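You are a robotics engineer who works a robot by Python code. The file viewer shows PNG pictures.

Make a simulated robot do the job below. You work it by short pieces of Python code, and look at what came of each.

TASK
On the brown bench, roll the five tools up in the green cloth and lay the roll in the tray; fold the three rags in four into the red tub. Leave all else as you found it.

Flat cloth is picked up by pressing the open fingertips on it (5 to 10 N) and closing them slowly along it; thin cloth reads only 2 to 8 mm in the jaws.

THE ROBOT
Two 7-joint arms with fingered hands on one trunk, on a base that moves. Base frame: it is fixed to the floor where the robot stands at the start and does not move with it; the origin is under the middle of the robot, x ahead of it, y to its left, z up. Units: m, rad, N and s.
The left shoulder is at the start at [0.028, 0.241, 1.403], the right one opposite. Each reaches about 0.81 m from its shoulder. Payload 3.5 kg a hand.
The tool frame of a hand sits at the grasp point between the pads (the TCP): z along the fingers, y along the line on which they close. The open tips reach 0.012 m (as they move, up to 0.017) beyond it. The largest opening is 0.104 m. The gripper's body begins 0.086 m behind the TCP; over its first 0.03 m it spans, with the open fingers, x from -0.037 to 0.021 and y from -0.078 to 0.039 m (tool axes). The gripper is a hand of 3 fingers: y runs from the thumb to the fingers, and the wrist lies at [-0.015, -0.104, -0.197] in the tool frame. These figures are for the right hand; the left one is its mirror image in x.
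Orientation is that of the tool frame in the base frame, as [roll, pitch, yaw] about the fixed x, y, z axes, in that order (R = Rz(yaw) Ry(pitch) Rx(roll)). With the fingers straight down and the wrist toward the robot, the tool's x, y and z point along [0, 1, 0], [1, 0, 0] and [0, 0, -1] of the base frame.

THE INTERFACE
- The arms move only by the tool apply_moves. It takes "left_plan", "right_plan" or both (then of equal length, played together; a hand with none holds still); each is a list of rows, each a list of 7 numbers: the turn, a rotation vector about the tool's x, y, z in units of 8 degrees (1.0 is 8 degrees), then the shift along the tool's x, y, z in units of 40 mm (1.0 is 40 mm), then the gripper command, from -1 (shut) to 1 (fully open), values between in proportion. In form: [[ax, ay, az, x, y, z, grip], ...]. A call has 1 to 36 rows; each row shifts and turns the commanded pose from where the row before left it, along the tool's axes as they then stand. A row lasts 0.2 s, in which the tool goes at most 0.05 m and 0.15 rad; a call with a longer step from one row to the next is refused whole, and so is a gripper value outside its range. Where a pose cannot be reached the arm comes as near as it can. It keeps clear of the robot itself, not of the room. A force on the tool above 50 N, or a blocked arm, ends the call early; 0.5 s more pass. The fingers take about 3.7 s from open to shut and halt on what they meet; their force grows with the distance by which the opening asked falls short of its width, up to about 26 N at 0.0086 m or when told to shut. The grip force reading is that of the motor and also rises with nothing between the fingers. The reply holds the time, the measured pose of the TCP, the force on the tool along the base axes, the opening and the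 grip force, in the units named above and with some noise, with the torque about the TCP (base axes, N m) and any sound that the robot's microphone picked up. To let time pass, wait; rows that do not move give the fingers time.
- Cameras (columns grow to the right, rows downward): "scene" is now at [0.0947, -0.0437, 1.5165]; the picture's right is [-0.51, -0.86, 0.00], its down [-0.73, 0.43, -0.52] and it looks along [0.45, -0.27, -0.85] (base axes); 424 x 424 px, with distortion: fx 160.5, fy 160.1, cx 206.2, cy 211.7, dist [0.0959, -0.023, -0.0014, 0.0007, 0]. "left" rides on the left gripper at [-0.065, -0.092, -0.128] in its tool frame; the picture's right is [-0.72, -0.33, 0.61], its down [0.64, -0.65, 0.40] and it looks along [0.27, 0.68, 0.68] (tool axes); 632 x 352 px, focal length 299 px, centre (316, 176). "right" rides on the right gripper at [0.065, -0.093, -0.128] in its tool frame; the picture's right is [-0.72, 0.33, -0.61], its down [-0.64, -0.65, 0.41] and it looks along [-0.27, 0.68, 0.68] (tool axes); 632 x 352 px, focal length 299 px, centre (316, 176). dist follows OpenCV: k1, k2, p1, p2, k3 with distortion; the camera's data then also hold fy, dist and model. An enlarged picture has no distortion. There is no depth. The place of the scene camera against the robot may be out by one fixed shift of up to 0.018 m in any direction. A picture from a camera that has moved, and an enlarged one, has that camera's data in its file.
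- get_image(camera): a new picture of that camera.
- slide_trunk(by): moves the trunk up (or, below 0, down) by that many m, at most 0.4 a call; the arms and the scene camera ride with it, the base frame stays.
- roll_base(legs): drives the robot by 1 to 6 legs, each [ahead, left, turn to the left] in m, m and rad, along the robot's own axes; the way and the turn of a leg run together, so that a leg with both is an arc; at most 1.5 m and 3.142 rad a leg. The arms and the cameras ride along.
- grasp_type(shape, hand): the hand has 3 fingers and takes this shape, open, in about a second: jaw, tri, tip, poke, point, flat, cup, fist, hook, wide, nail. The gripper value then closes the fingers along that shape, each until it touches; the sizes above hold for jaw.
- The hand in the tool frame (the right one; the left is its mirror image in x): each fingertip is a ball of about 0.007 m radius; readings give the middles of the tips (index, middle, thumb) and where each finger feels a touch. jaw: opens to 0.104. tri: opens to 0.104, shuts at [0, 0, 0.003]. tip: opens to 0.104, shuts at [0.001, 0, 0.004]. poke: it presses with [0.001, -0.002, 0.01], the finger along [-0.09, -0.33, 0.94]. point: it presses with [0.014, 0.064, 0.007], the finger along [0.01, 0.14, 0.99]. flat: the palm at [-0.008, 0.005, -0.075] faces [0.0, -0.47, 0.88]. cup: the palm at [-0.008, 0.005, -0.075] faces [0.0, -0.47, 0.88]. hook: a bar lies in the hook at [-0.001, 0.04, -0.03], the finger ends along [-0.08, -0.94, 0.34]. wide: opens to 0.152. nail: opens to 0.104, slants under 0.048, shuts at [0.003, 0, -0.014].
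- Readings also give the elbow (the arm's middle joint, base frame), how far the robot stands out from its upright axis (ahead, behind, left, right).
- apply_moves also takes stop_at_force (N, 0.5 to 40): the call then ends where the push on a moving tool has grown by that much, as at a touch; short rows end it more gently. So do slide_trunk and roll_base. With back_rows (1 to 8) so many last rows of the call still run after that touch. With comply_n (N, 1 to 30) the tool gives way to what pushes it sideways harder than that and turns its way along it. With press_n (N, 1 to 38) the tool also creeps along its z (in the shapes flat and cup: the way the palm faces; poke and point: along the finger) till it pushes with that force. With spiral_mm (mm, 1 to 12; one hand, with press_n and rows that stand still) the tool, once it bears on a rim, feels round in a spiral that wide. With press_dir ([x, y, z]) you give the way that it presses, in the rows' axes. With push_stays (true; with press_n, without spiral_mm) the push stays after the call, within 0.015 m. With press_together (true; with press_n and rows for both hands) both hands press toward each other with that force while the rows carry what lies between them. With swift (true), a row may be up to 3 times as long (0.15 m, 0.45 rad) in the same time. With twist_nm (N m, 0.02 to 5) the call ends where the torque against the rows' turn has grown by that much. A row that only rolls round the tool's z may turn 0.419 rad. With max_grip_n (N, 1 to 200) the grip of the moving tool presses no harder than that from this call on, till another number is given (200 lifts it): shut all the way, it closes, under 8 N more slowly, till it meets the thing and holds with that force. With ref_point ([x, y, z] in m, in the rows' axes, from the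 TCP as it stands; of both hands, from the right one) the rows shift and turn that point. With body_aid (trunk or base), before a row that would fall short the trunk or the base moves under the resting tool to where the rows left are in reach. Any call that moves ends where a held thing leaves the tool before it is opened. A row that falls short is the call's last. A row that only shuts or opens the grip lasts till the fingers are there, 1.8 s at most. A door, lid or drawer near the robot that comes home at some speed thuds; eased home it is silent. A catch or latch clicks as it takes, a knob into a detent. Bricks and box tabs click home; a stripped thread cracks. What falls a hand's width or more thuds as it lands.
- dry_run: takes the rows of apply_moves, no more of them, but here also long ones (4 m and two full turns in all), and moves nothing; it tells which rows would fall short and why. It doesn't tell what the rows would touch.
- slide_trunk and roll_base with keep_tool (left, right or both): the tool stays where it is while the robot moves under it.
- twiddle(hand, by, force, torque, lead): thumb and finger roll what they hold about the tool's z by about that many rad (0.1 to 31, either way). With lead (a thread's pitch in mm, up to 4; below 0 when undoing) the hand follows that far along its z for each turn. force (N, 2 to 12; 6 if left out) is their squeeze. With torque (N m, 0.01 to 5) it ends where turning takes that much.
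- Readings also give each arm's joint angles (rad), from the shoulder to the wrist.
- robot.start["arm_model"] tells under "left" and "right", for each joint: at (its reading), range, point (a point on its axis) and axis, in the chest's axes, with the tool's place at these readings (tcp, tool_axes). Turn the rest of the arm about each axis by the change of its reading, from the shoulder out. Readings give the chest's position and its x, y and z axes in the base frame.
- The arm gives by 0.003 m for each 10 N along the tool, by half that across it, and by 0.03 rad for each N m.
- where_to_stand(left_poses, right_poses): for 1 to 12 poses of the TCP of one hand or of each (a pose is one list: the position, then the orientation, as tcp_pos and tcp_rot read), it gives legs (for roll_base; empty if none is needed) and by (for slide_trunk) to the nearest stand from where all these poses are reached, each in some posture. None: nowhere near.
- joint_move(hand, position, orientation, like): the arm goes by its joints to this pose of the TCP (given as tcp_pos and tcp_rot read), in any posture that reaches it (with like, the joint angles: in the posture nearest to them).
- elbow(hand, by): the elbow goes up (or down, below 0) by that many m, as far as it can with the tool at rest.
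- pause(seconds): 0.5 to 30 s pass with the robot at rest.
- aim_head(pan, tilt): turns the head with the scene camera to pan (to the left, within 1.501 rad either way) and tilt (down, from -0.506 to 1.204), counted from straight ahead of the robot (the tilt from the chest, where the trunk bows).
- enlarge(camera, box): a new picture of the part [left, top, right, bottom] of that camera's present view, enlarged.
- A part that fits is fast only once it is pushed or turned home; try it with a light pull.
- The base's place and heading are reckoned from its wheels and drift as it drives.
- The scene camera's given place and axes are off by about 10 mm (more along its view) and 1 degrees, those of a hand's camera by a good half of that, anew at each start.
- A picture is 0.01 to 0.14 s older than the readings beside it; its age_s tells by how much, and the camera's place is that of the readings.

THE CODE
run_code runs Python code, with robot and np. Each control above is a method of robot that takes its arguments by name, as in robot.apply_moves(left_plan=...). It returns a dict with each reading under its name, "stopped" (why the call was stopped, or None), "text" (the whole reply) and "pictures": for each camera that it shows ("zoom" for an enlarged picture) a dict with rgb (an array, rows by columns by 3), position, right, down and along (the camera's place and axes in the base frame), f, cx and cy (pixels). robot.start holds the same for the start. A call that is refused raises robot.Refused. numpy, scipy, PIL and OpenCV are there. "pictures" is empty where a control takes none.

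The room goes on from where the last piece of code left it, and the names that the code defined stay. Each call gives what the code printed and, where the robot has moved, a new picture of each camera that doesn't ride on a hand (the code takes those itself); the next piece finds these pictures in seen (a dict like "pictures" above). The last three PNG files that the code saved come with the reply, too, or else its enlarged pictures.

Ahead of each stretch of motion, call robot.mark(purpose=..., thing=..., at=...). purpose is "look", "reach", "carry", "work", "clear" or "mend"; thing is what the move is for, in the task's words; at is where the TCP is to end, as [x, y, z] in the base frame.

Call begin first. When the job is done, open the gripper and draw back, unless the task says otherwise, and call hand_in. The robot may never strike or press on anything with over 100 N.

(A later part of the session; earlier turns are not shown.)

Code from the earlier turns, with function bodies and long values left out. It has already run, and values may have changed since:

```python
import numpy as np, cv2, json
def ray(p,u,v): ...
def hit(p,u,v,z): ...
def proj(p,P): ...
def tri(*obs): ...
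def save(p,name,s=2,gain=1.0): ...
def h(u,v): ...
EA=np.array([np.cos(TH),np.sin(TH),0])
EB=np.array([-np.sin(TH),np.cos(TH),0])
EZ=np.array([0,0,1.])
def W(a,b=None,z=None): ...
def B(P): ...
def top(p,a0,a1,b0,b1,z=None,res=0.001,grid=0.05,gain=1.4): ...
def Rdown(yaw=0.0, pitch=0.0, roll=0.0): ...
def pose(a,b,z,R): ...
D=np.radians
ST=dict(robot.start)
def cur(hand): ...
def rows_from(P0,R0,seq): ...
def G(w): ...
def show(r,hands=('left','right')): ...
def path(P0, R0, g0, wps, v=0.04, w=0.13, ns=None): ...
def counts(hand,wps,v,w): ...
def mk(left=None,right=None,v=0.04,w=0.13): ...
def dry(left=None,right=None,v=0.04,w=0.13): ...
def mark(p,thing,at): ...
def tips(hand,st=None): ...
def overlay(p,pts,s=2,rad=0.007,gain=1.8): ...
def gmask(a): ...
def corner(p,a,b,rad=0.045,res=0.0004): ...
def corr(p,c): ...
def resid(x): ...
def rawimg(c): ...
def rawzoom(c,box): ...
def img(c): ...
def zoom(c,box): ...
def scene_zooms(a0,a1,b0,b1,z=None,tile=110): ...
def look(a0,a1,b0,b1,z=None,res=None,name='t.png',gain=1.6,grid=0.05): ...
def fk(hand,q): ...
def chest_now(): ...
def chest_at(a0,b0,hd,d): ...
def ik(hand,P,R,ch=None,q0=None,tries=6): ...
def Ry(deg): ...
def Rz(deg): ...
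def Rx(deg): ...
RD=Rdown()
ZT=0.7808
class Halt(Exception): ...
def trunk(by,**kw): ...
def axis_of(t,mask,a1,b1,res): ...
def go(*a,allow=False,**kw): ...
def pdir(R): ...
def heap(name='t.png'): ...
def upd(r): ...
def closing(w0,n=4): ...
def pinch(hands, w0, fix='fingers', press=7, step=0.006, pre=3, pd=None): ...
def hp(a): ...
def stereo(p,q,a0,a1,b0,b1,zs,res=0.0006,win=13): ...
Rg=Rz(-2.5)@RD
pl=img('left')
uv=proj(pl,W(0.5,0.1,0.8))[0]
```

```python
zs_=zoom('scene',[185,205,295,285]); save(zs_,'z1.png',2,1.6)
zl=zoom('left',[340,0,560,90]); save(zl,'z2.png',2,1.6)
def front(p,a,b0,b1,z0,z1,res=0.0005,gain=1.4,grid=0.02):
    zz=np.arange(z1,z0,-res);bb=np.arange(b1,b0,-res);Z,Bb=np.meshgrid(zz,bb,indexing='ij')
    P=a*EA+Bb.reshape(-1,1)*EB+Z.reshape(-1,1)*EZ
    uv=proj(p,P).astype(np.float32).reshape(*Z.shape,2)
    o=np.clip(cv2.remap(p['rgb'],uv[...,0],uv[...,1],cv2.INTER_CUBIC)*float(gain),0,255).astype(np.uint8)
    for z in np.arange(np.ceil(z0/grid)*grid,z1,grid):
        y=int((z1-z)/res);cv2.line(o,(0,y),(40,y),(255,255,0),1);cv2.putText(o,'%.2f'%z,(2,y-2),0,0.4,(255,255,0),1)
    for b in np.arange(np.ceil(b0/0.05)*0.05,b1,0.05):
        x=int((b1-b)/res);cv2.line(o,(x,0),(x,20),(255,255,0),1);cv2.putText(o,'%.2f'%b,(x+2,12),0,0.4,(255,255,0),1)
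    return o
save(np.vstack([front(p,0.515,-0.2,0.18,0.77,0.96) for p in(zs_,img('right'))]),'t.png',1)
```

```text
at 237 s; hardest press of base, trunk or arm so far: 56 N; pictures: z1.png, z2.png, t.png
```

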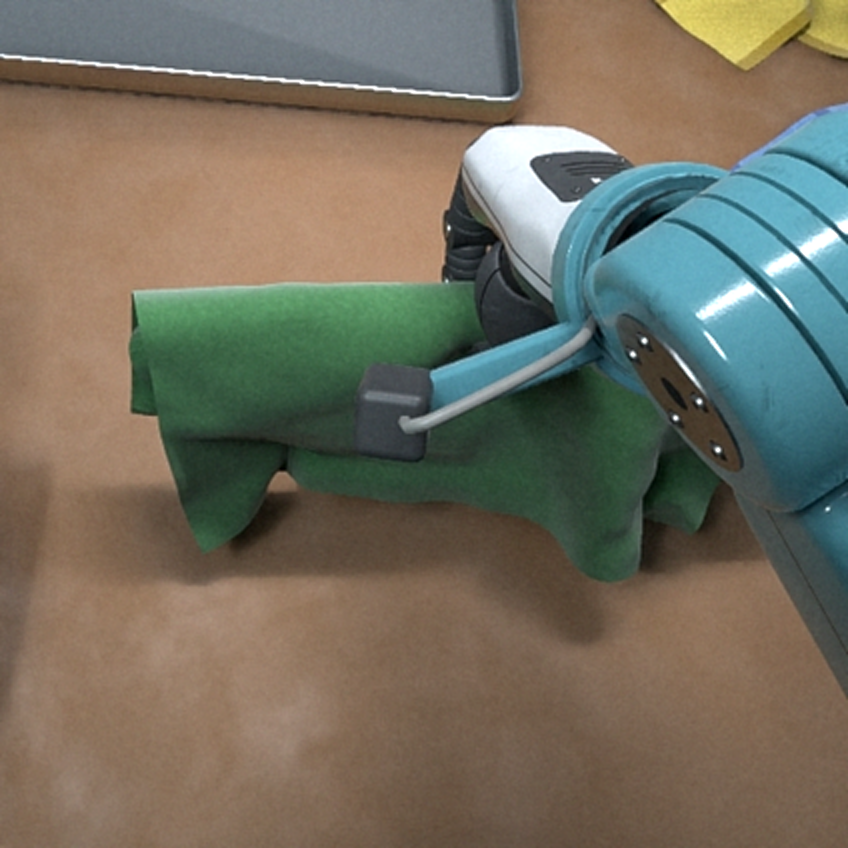

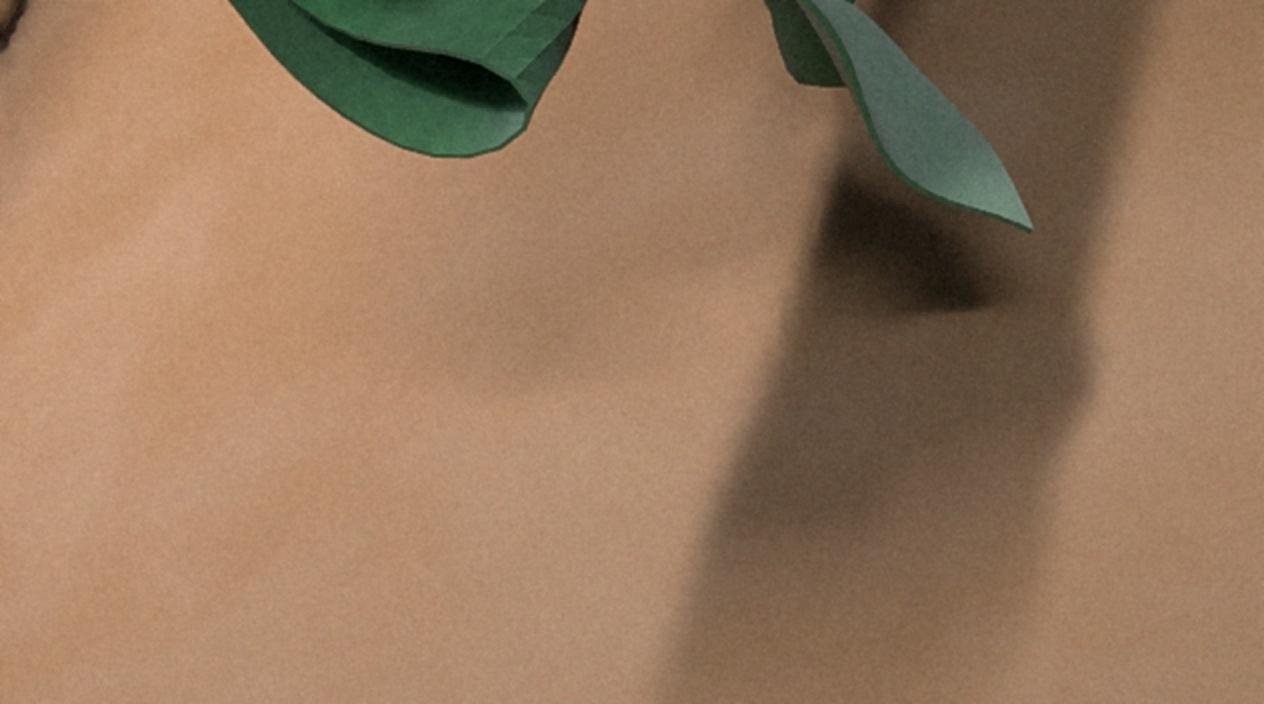

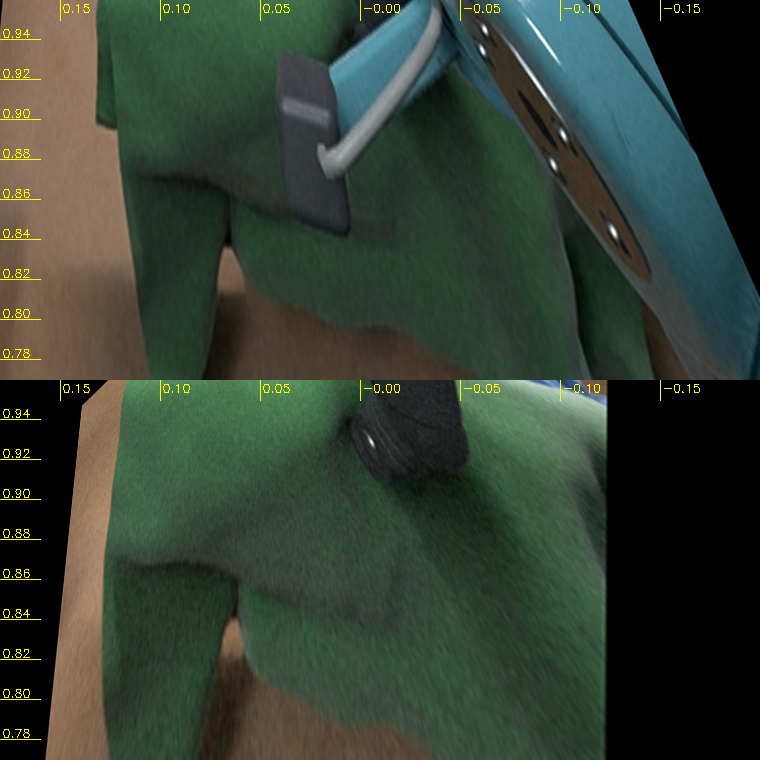

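```python
mark('carry','roll',[0.88,0.075,0.95])
r=go(None,[([0.60,0.0,0.955],Rz(-4)@RD,None,3)])
r=upd(robot.roll_base(legs=[[0.01,-0.002,D(22)]],keep_tool='right')); show(r); print(r['robot x, y, heading'],r['stands out'])
if r['stopped']: raise Halt(r['stopped'])
Rt=Rz(-8.2)@Ry(-6)@RD
ok=dry(None,[([0.88,0.075,0.955],Rt,None),([0.885,0.075,0.91],Rt,None),([0.81,0.085,0.835],Rt,None),([0.865,0.078,0.80],Rt,None)])
if ok:
    r=go(None,[([0.80,0.06,0.955],Rt,None),([0.875,0.075,0.95],Rt,None,4)],v=0.03)
ps=look(0.70,1.0,-0.16,0.32,z=ZT+0.028,res=0.0005); save(img('right'),'z2.png',2,1.3); save(ps[0],'z1.png',2,1.5)
```

```text
NOTE ['right_touch: [[0.0059, 0.0043, 0.0013], [-0.0105, 0.006, -0.0002], [0.0008, -0.0047, -0.0054]]']
right P [ 0.6002 -0.0004  0.9546] z [-0.01  0.   -1.  ] y [ 1.   -0.07 -0.01] w 0.0114 gf 12.5 F [-0.5 -0.1 -1.3] elb [ 0.338 -0.174  0.991]
t 238.7 chest [0.1593 0.1204 1.242 ]
left P [0.4447 0.4366 0.9056] z [-0.  0. -1.] y [ 0.95 -0.31 -0.01] w 0.0578 gf 0.1 F [0.1 0.  0.2] elb [0.1   0.552 1.001]
right P [ 0.599  -0.0047  0.9541] z [-0.    0.01 -1.  ] y [ 1.   -0.08 -0.  ] w 0.0114 gf 12.3 F [-0.4  0.4 -2.1] elb [ 0.376 -0.201  0.981]
t 242.4 chest [0.1666 0.1332 1.2417]
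[0.1733, 0.0559, -0.071] [0.47, 0.24, 0.49, 0.45]
n 15 every row is in reach
NOTE ['right_touch: [[0.0058, 0.0046, -0.0004], [-0.0111, 0.0057, -0.0004], [0.0004, -0.0051, -0.0051]]']
right P [0.8742 0.0748 0.95  ] z [ 0.1  -0.01 -0.99] y [ 0.98 -0.14  0.1 ] w 0.0114 gf 11.4 F [-0.4  0.2 -1.2] elb [ 0.517 -0.064  1.069]
t 245.6 chest [0.1668 0.1332 1.2417]
t.png res 0.0005 a1 1.0 b1 0.32
at 247 s; hardest press of base, trunk or arm so far: 56 N; pictures: scene, t.png, z2.png, z1.png
```

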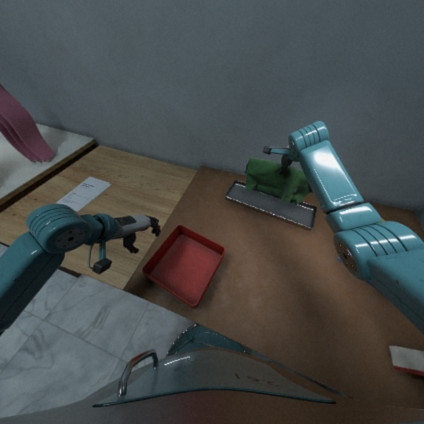

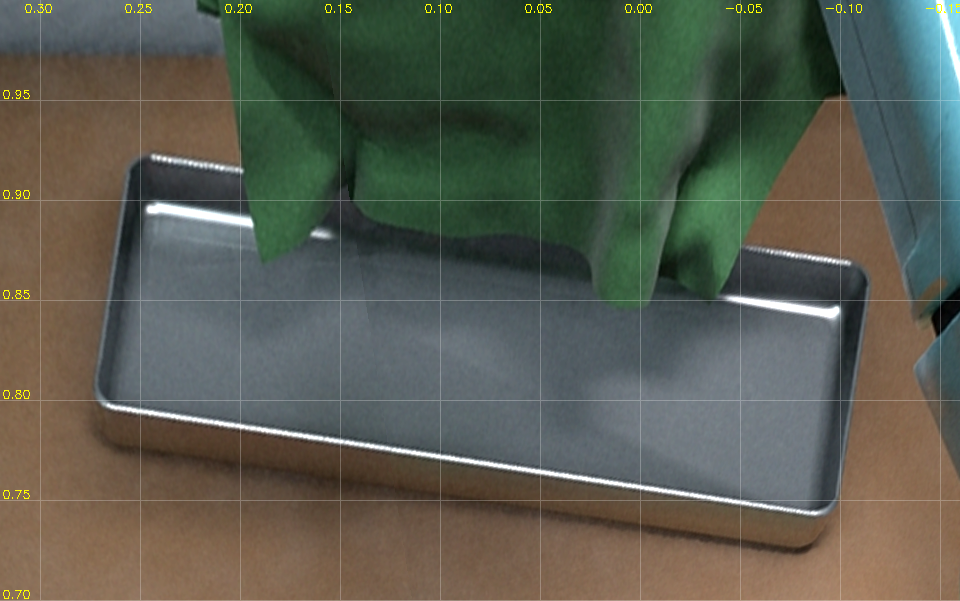

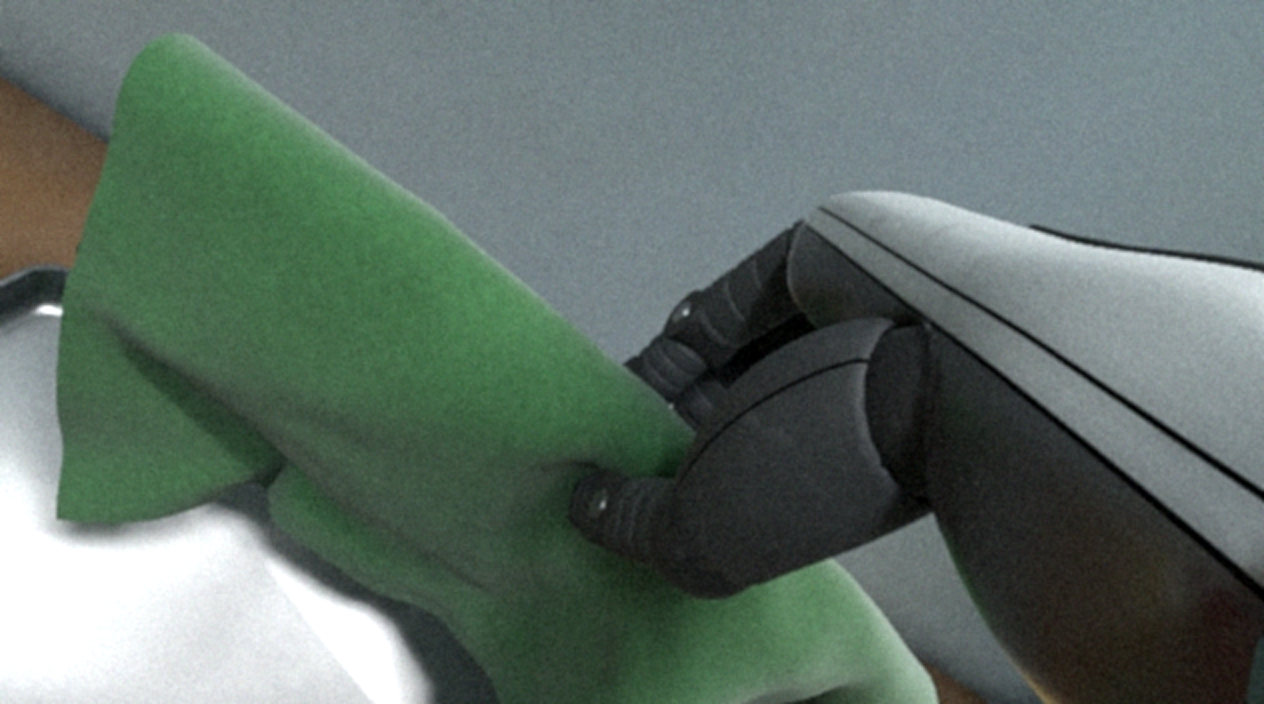

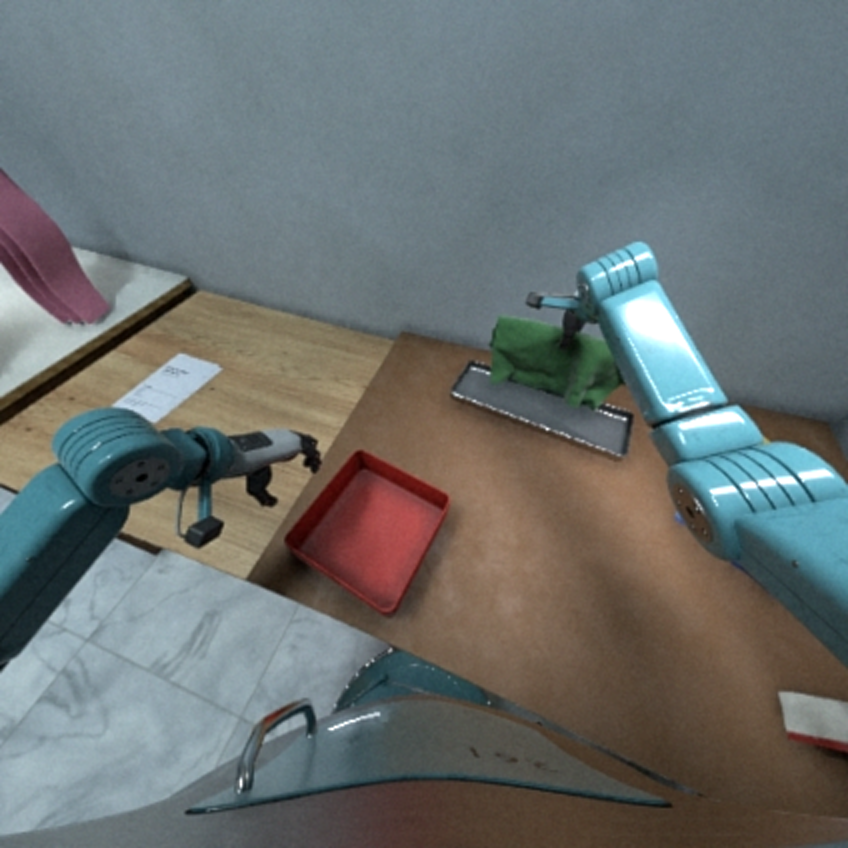

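```python
pr=img('right')
def tv(p,a,b,z): return (p,*proj(p,W(a,b,z))[0])
Xc,e=tri(tv(ps[0],0.869,0.189,ZT+0.028),(pr,*h(58,520)));print(B(Xc),e)
Xc,e=tri(tv(ps[0],0.903,0.146,ZT+0.028),(pr,*h(270,482)));print(B(Xc),e)
Xc,e=tri((ps[0],*h(497,319)),(pr,*h(165,40)));print(B(Xc),e)
```

```text
[0.843  0.1879 0.8329] [np.float64(0.0010932710136445504), np.float64(0.0010932710136445437)]
[0.8804 0.1462 0.8288] [np.float64(0.001326400481848055), np.float64(0.0013264004818482362)]
[0.9019 0.2163 0.9539] [np.float64(0.0032436053260548473), np.float64(0.003243605326054955)]
at 247 s; hardest press of base, trunk or arm so far: 56 N; pictures: none, as the robot has not moved
```

```python
Rw=[([0.883,0.076,0.905],Rt,None,3),([0.862,0.079,0.882],Rt,None,2),([0.806,0.086,0.858],Rt,None,5)]
if dry(None,Rw):
    r=go(None,Rw)
ps=look(0.70,1.0,-0.16,0.32,z=ZT+0.028,res=0.0005); save(img('right'),'z2.png',2,1.3)
pl=img('left'); uv=proj(pl,W(0.83,0.2,0.81))[0]; print(uv)
save(zoom('left',np.clip([uv[0]-90,uv[1]-60,uv[0]+90,uv[1]+50],0,[632,352,632,352])),'z1.png',2,1.6)
```

```text
n 10 every row is in reach
NOTE ['right_touch: [[0.0061, 0.0044, -0.0002], [-0.011, 0.0059, 0.0008], [0.0011, -0.0054, -0.0049]]']
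right P [0.807  0.0865 0.8581] z [ 0.1  -0.01 -0.99] y [ 0.98 -0.14  0.1 ] w 0.0114 gf 11.9 F [-0.1  0.3 -1.4] elb [ 0.464 -0.084  1.009]
t 249.8 chest [0.167  0.1334 1.2415]
t.png res 0.0005 a1 1.0 b1 0.32
[309.5789   3.1831]
at 250 s; hardest press of base, trunk or arm so far: 56 N; pictures: scene, t.png, z2.png, z1.png
```

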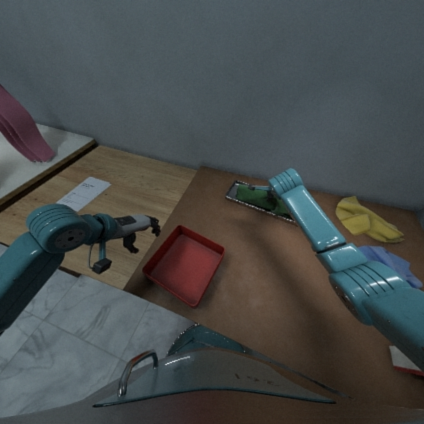

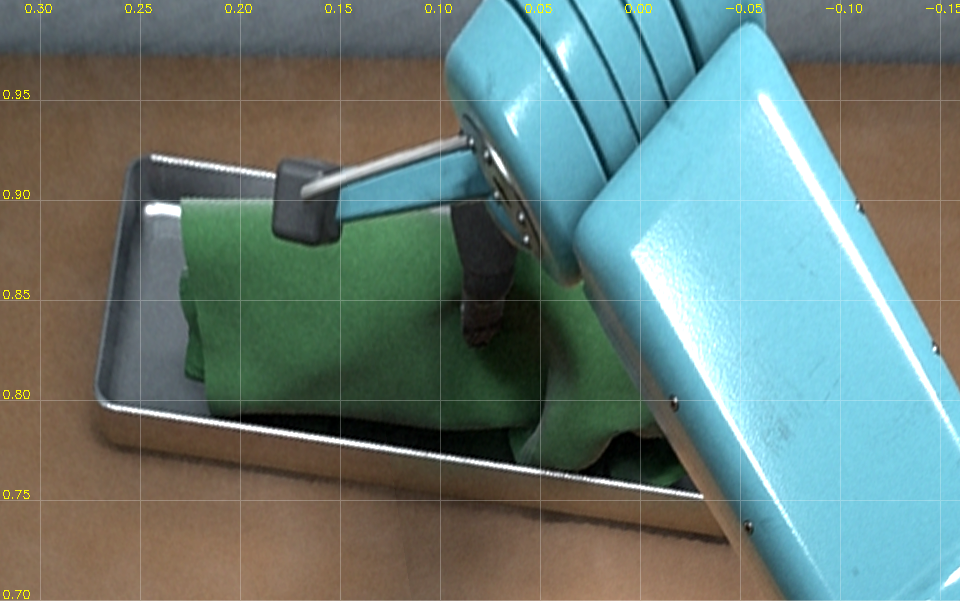

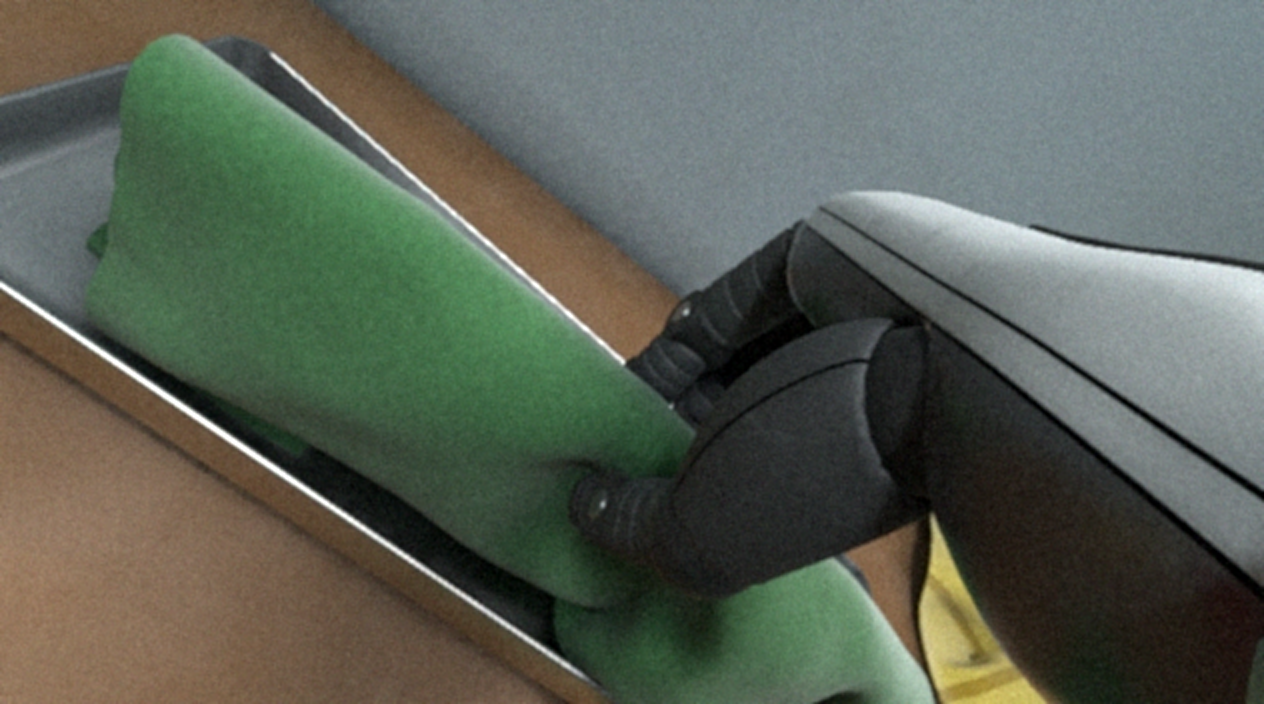

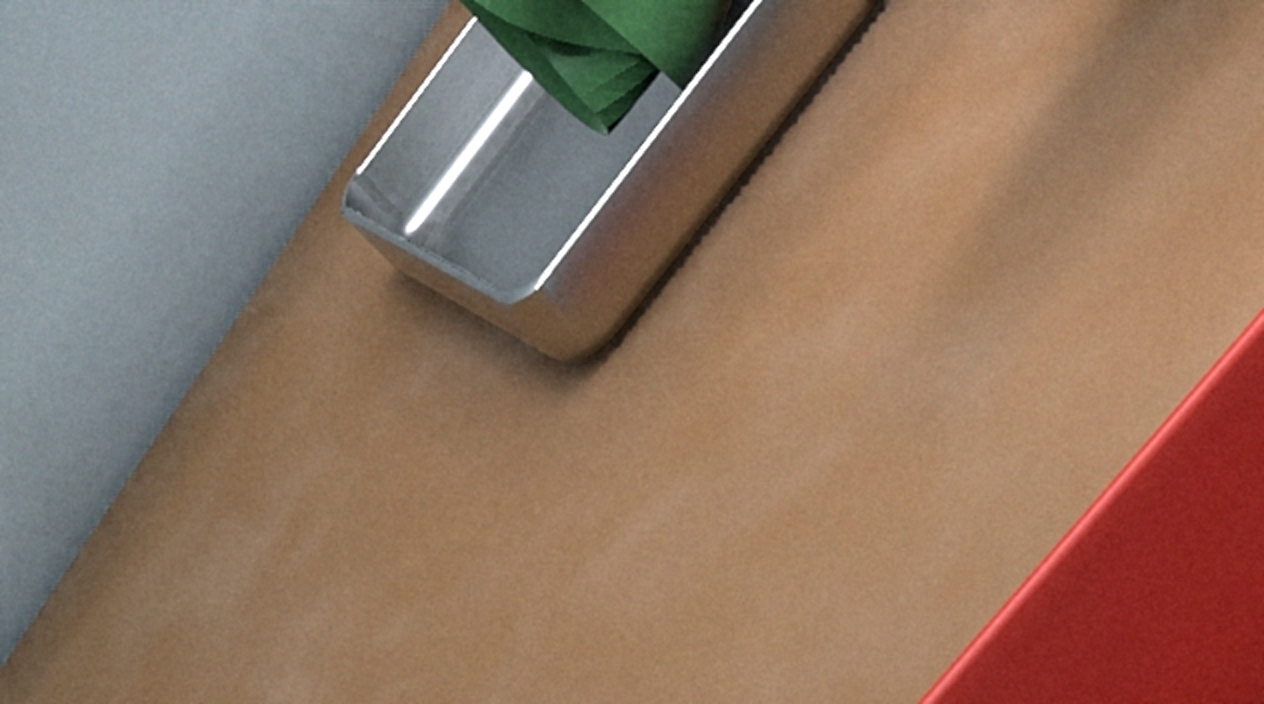

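```python
for t,a in((14,0.94),(18,0.945),(22,0.945)):
    Rt2=Rz(-8.2)@Ry(-t)@RD
    Rw=[([0.83,0.083,0.945],Rt,None),([a,0.068,0.95],Rt2,None),([a,0.068,0.905],Rt2,None,2),([a-0.015,0.07,0.88],Rt2,None,2),([0.86,0.079,0.875],Rt,None,4),([0.812,0.086,0.858],Rt,None,4)]
    print(t,a,end=' '); dry(None,Rw,v=0.03)
```

```text
14 0.94 n 19 every row is in reach
18 0.945 n 19 every row is in reach
22 0.945 n 19 every row is in reach
at 250 s; hardest press of base, trunk or arm so far: 56 N; pictures: scene
```

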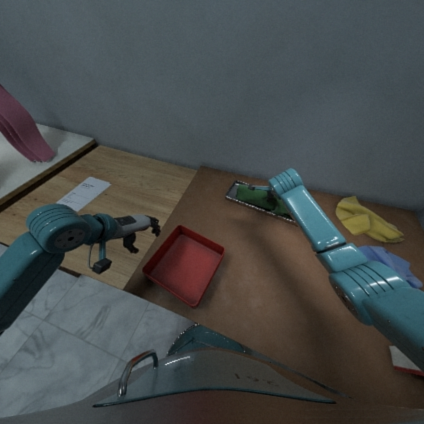

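```python
Rt2=Rz(-8.2)@Ry(-16)@RD
mark('mend','roll',[0.812,0.086,0.858])
r=go(None,[([0.835,0.083,0.945],Rt,None),([0.948,0.068,0.95],Rt2,None),([0.948,0.068,0.905],Rt2,None,2)],v=0.03)
ps=look(0.74,1.06,-0.16,0.32,z=ZT+0.028,res=0.0005); save(img('right'),'z2.png',2,1.3)
save(zoom('left',[200,0,380,80]),'z1.png',2,1.6)
```

```text
NOTE ['right_touch: [[0.0061, 0.0047, 0.0008], [-0.011, 0.0059, 0.0001], [0.0011, -0.0053, -0.0044]]']
right P [0.9475 0.0684 0.9056] z [ 0.28 -0.04 -0.96] y [ 0.95 -0.14  0.28] w 0.0114 gf 12.1 F [-1.  -0.3 -0.7] elb [ 0.535 -0.029  1.107]
t 252.9 chest [0.1668 0.1333 1.2415]
t.png res 0.0005 a1 1.06 b1 0.32
at 254 s; hardest press of base, trunk or arm so far: 56 N; pictures: scene, t.png, z2.png, z1.png
```

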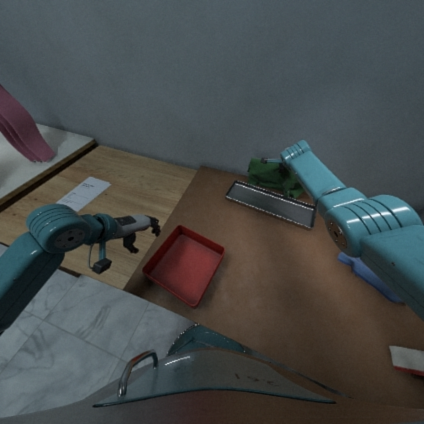

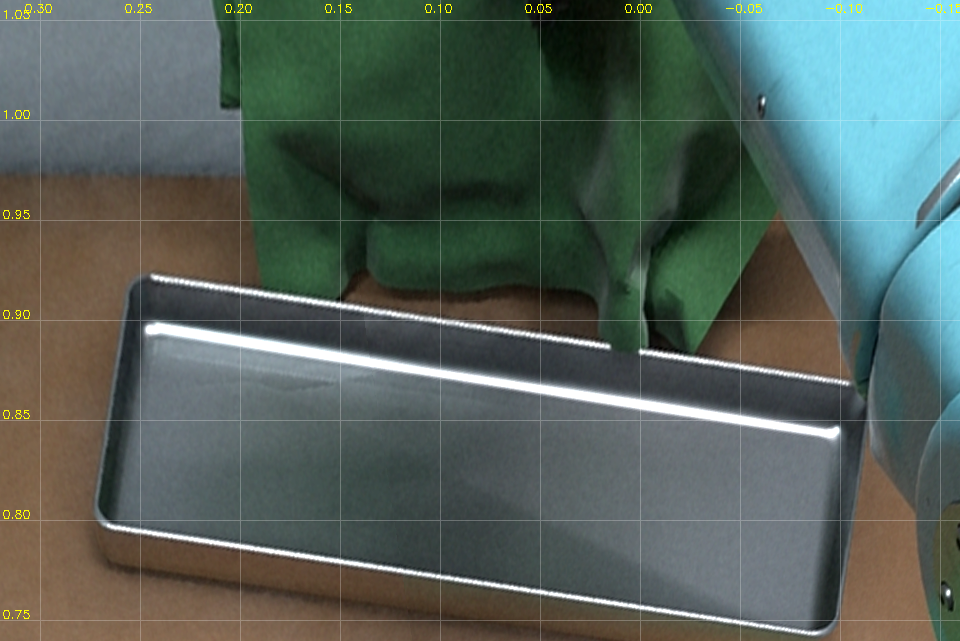

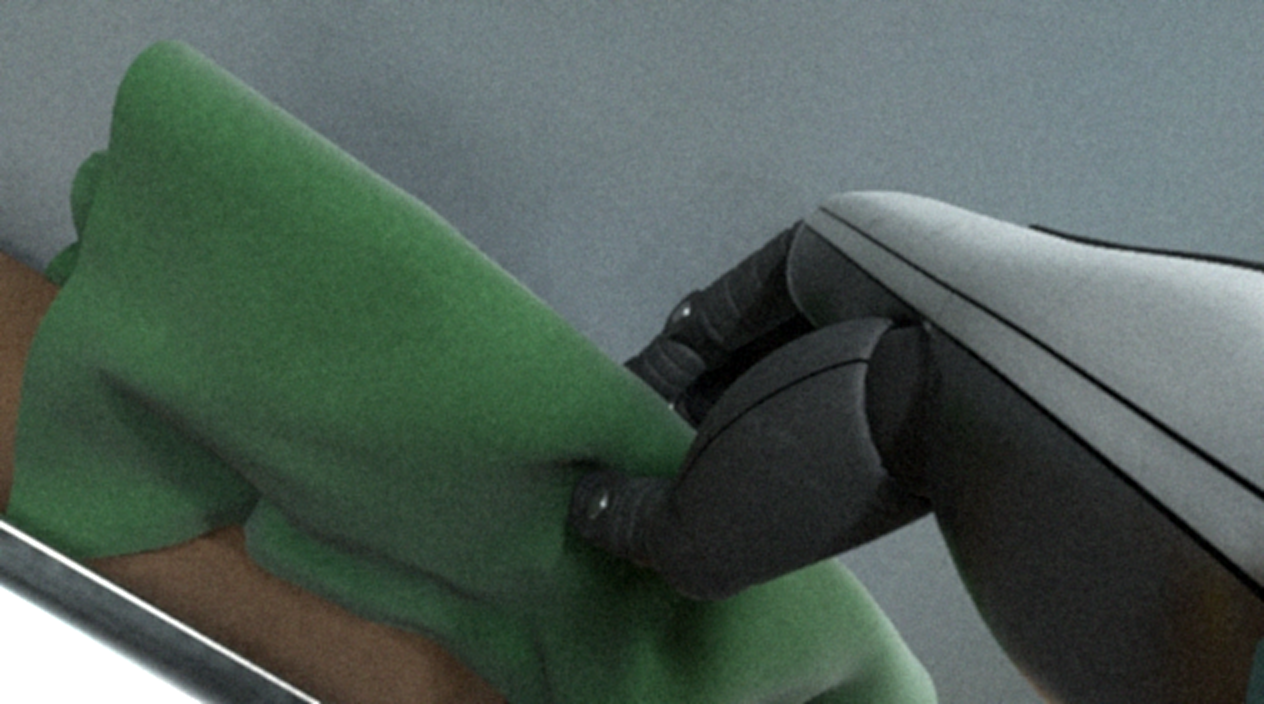

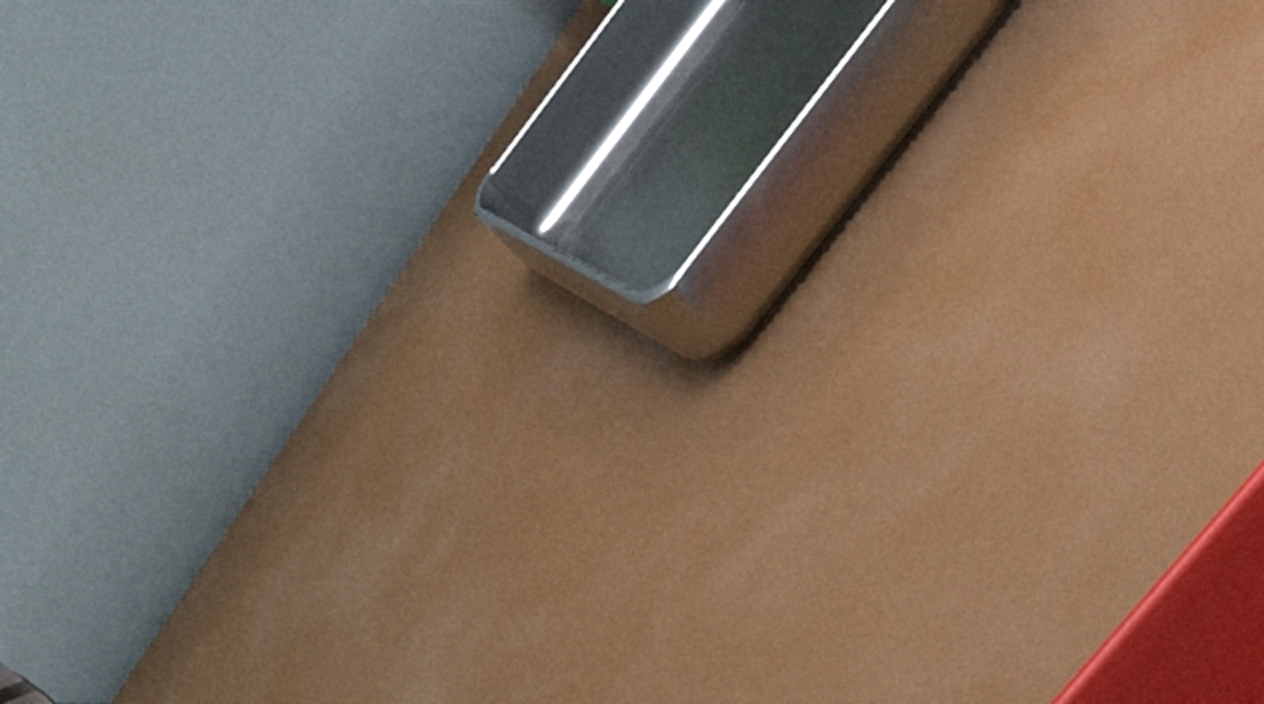

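```python
r=go(None,[([0.935,0.07,0.89],Rt2,None,2),([0.87,0.079,0.883],Rz(-8.2)@Ry(-10)@RD,None,5),([0.835,0.083,0.862],Rt,None,3),([0.808,0.086,0.848],Rt,None,3)],v=0.03)
ps=look(0.70,1.0,-0.16,0.32,z=ZT+0.028,res=0.0005); save(img('right'),'z2.png',2,1.3)
save(zoom('left',[220,0,400,80]),'z1.png',2,1.6)
```

```text
NOTE ['right_touch: [[0.006, 0.0059, -0.0005], [-0.0111, 0.0063, -0.0002], -]']
right P [0.8083 0.0847 0.8478] z [ 0.1  -0.02 -0.99] y [ 0.98 -0.14  0.1 ] w 0.0114 gf 11.9 F [-0.2  0.5 -0.7] elb [ 0.462 -0.082  1.007]
t 257.4 chest [0.167  0.1334 1.2415]
t.png res 0.0005 a1 1.0 b1 0.32
at 258 s; hardest press of base, trunk or arm so far: 56 N; pictures: scene, t.png, z2.png, z1.png
```

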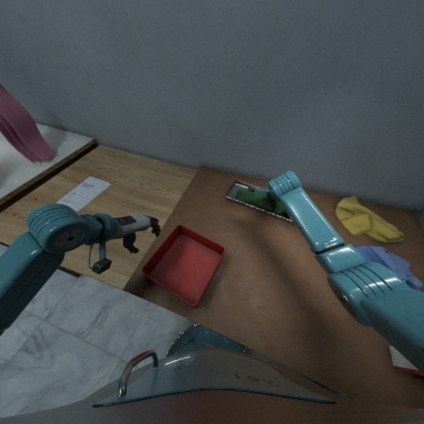

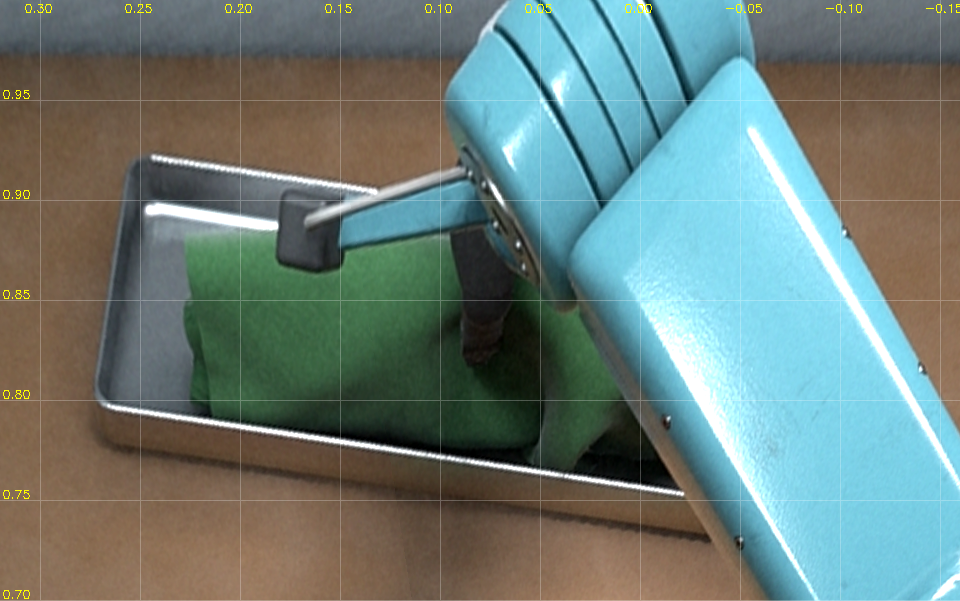

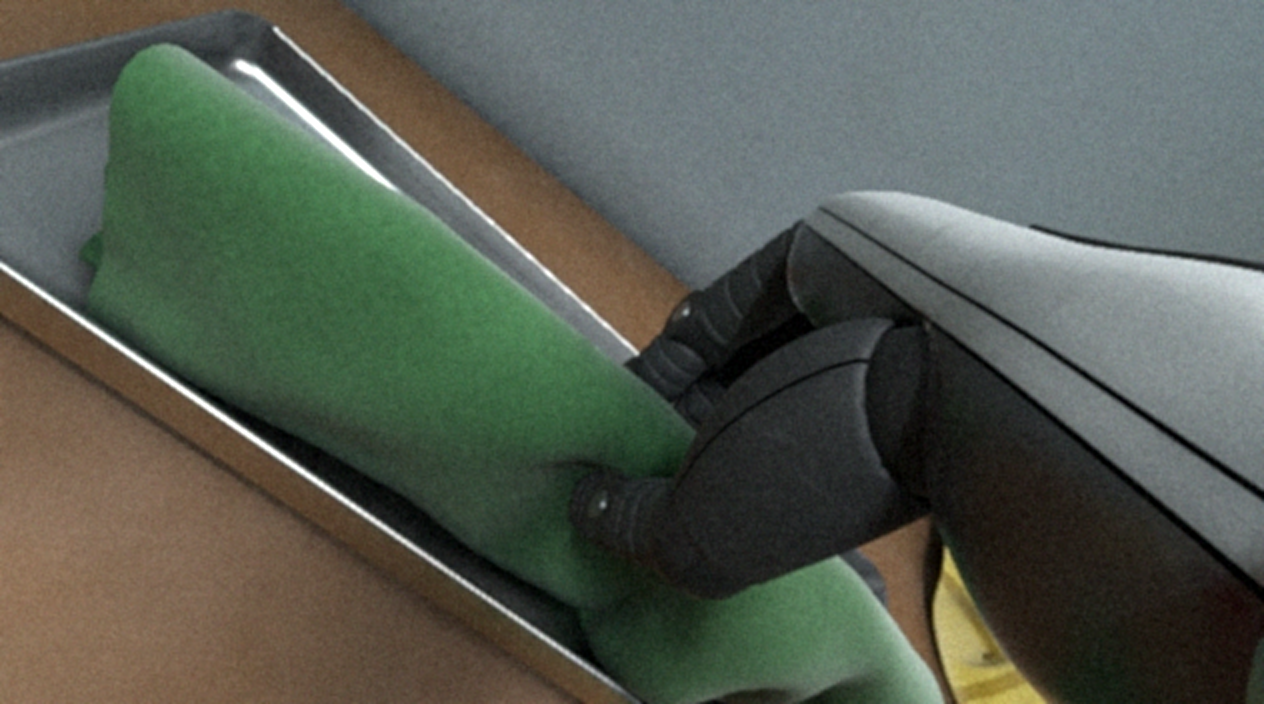

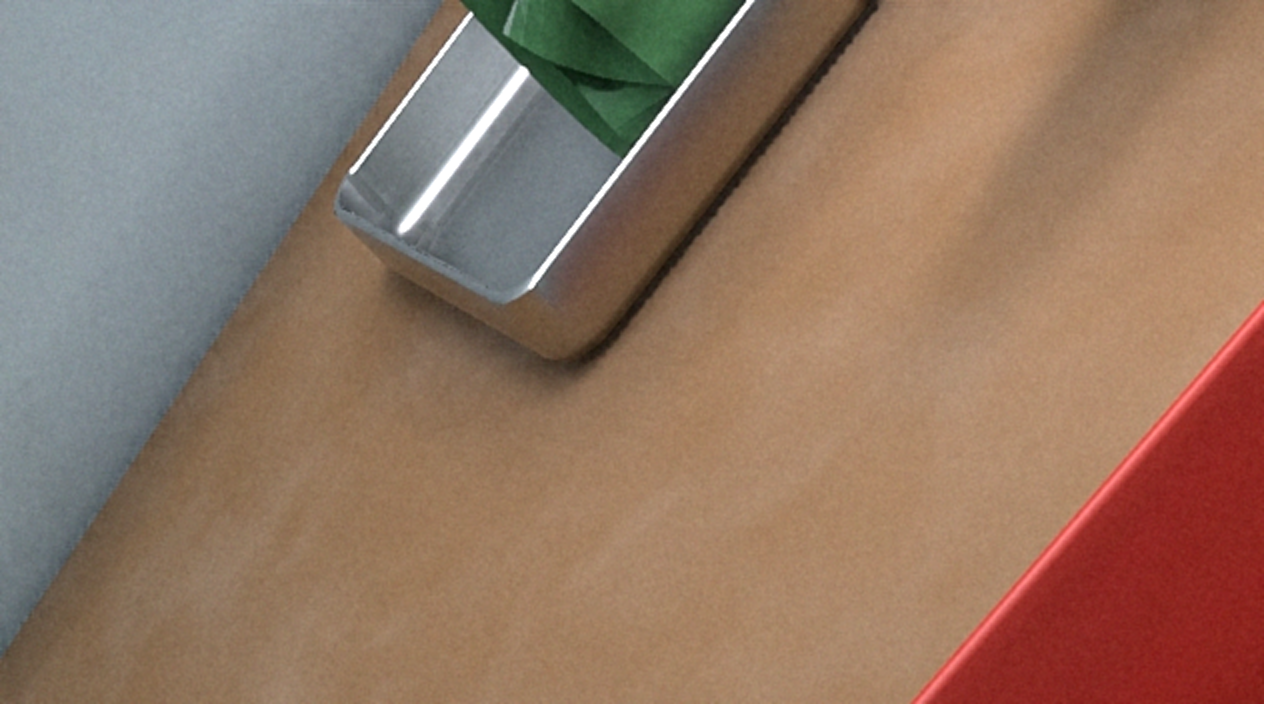

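```python
Rt3=Rz(-8.2)@RD
Rw=[([0.810,0.086,0.836],Rt,None,2),([0.828,0.083,0.824],Rt3,None,2),([0.845,0.081,0.807],Rt3,None,3)]
if dry(None,Rw):
    mark('carry','roll',[0.845,0.081,0.807])
    r=go(None,Rw,stop_at_force=6,allow=True)
ps=look(0.70,1.0,-0.16,0.32,z=ZT+0.028,res=0.0005); save(img('right'),'z2.png',2,1.3)
save(zoom('left',[220,0,400,80]),'z1.png',2,1.6)
```

```text
n 7 every row is in reach
NOTE ['right_touch: [[0.0065, 0.0046, 0.0004], [-0.0104, 0.0055, -0.001], -]', "stopped in row 4 (right hand): the force on the tool changed by as much as was asked; the commanded pose now lies on the row's line, as far along as the tool got"]
STOPPED stopped in row 4 (right hand): the force on the tool changed by as much as was asked; the commanded pose now lies on the row's line, as far along as the tool got
right P [0.8225 0.0848 0.8321] z [ 0.04 -0.   -1.  ] y [ 0.99 -0.14  0.04] w 0.0114 gf 11.5 F [-0.5 -0.  -0.9] elb [ 0.475 -0.069  1.019]
t 259.7 chest [0.167  0.1334 1.2414]
t.png res 0.0005 a1 1.0 b1 0.32
at 262 s; hardest press of base, trunk or arm so far: 56 N; pictures: scene, t.png, z2.png, z1.png
```

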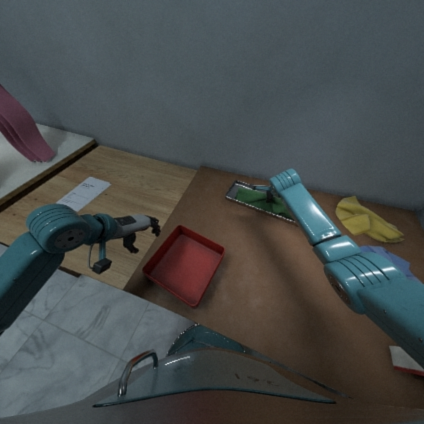

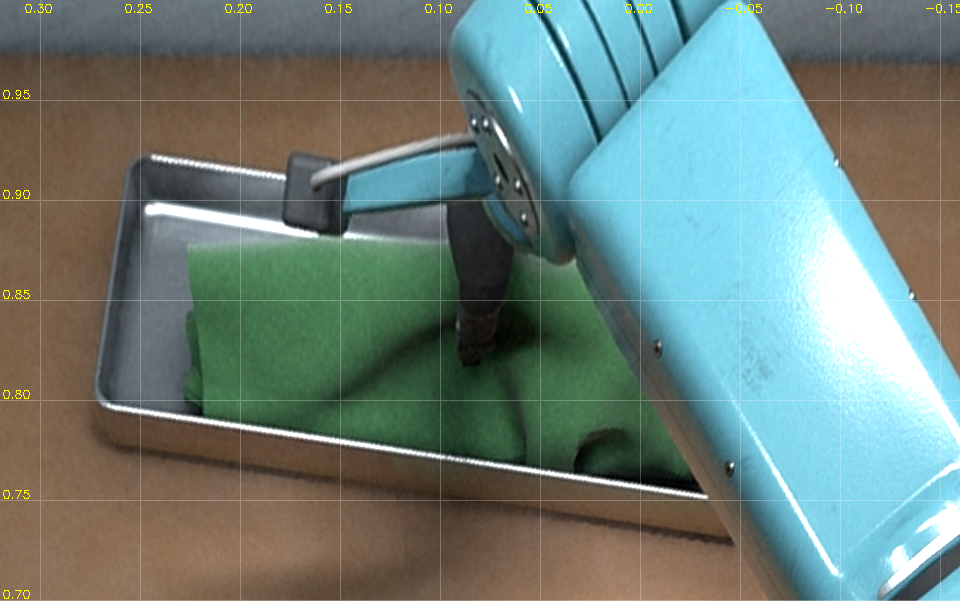

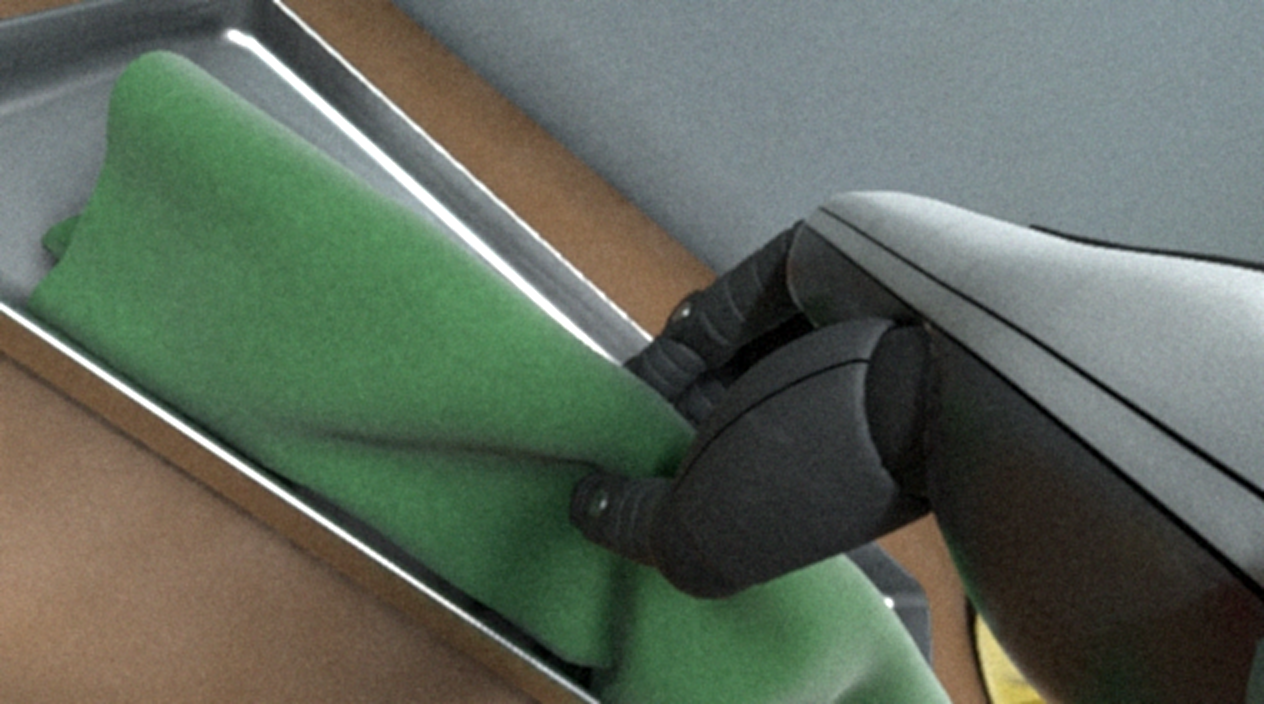

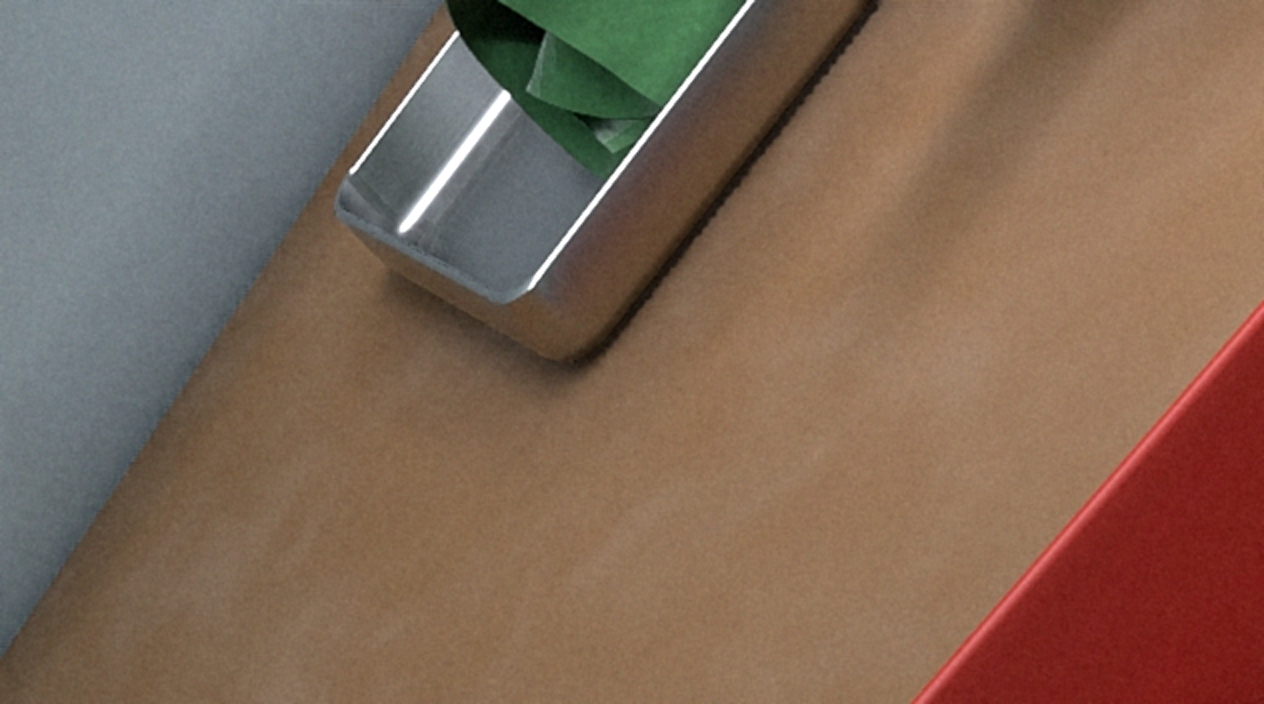

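```python
Rw=[([0.843,0.082,0.829],Rt3,None,2),([0.856,0.080,0.820],Rt3,None,2),([0.858,0.080,0.808],Rt3,None,2)]
if dry(None,Rw):
    r=go(None,Rw,stop_at_force=6,allow=True)
ps=look(0.70,1.0,-0.16,0.32,z=ZT+0.028,res=0.0005); save(img('right'),'z2.png',2,1.3)
save(zoom('left',[220,0,400,80]),'z1.png',2,1.6)
```

```text
n 6 every row is in reach
NOTE ['right_touch: [[0.0062, 0.0055, 0.0014], -, [-0.0002, -0.0047, -0.0026]]', "stopped in row 6 (right hand): the force on the tool changed by as much as was asked; the commanded pose now lies on the row's line, as far along as the tool got"]
STOPPED stopped in row 6 (right hand): the force on the tool changed by as much as was asked; the commanded pose now lies on the row's line, as far along as the tool got
right P [0.8585 0.0801 0.8145] z [ 0.01  0.   -1.  ] y [ 0.99 -0.14  0.01] w 0.0106 gf 11.7 F [0.3 0.3 1.1] elb [ 0.504 -0.042  1.054]
t 267.0 chest [0.1666 0.1334 1.2415]
t.png res 0.0005 a1 1.0 b1 0.32
at 269 s; hardest press of base, trunk or arm so far: 56 N; pictures: scene, t.png, z2.png, z1.png
```

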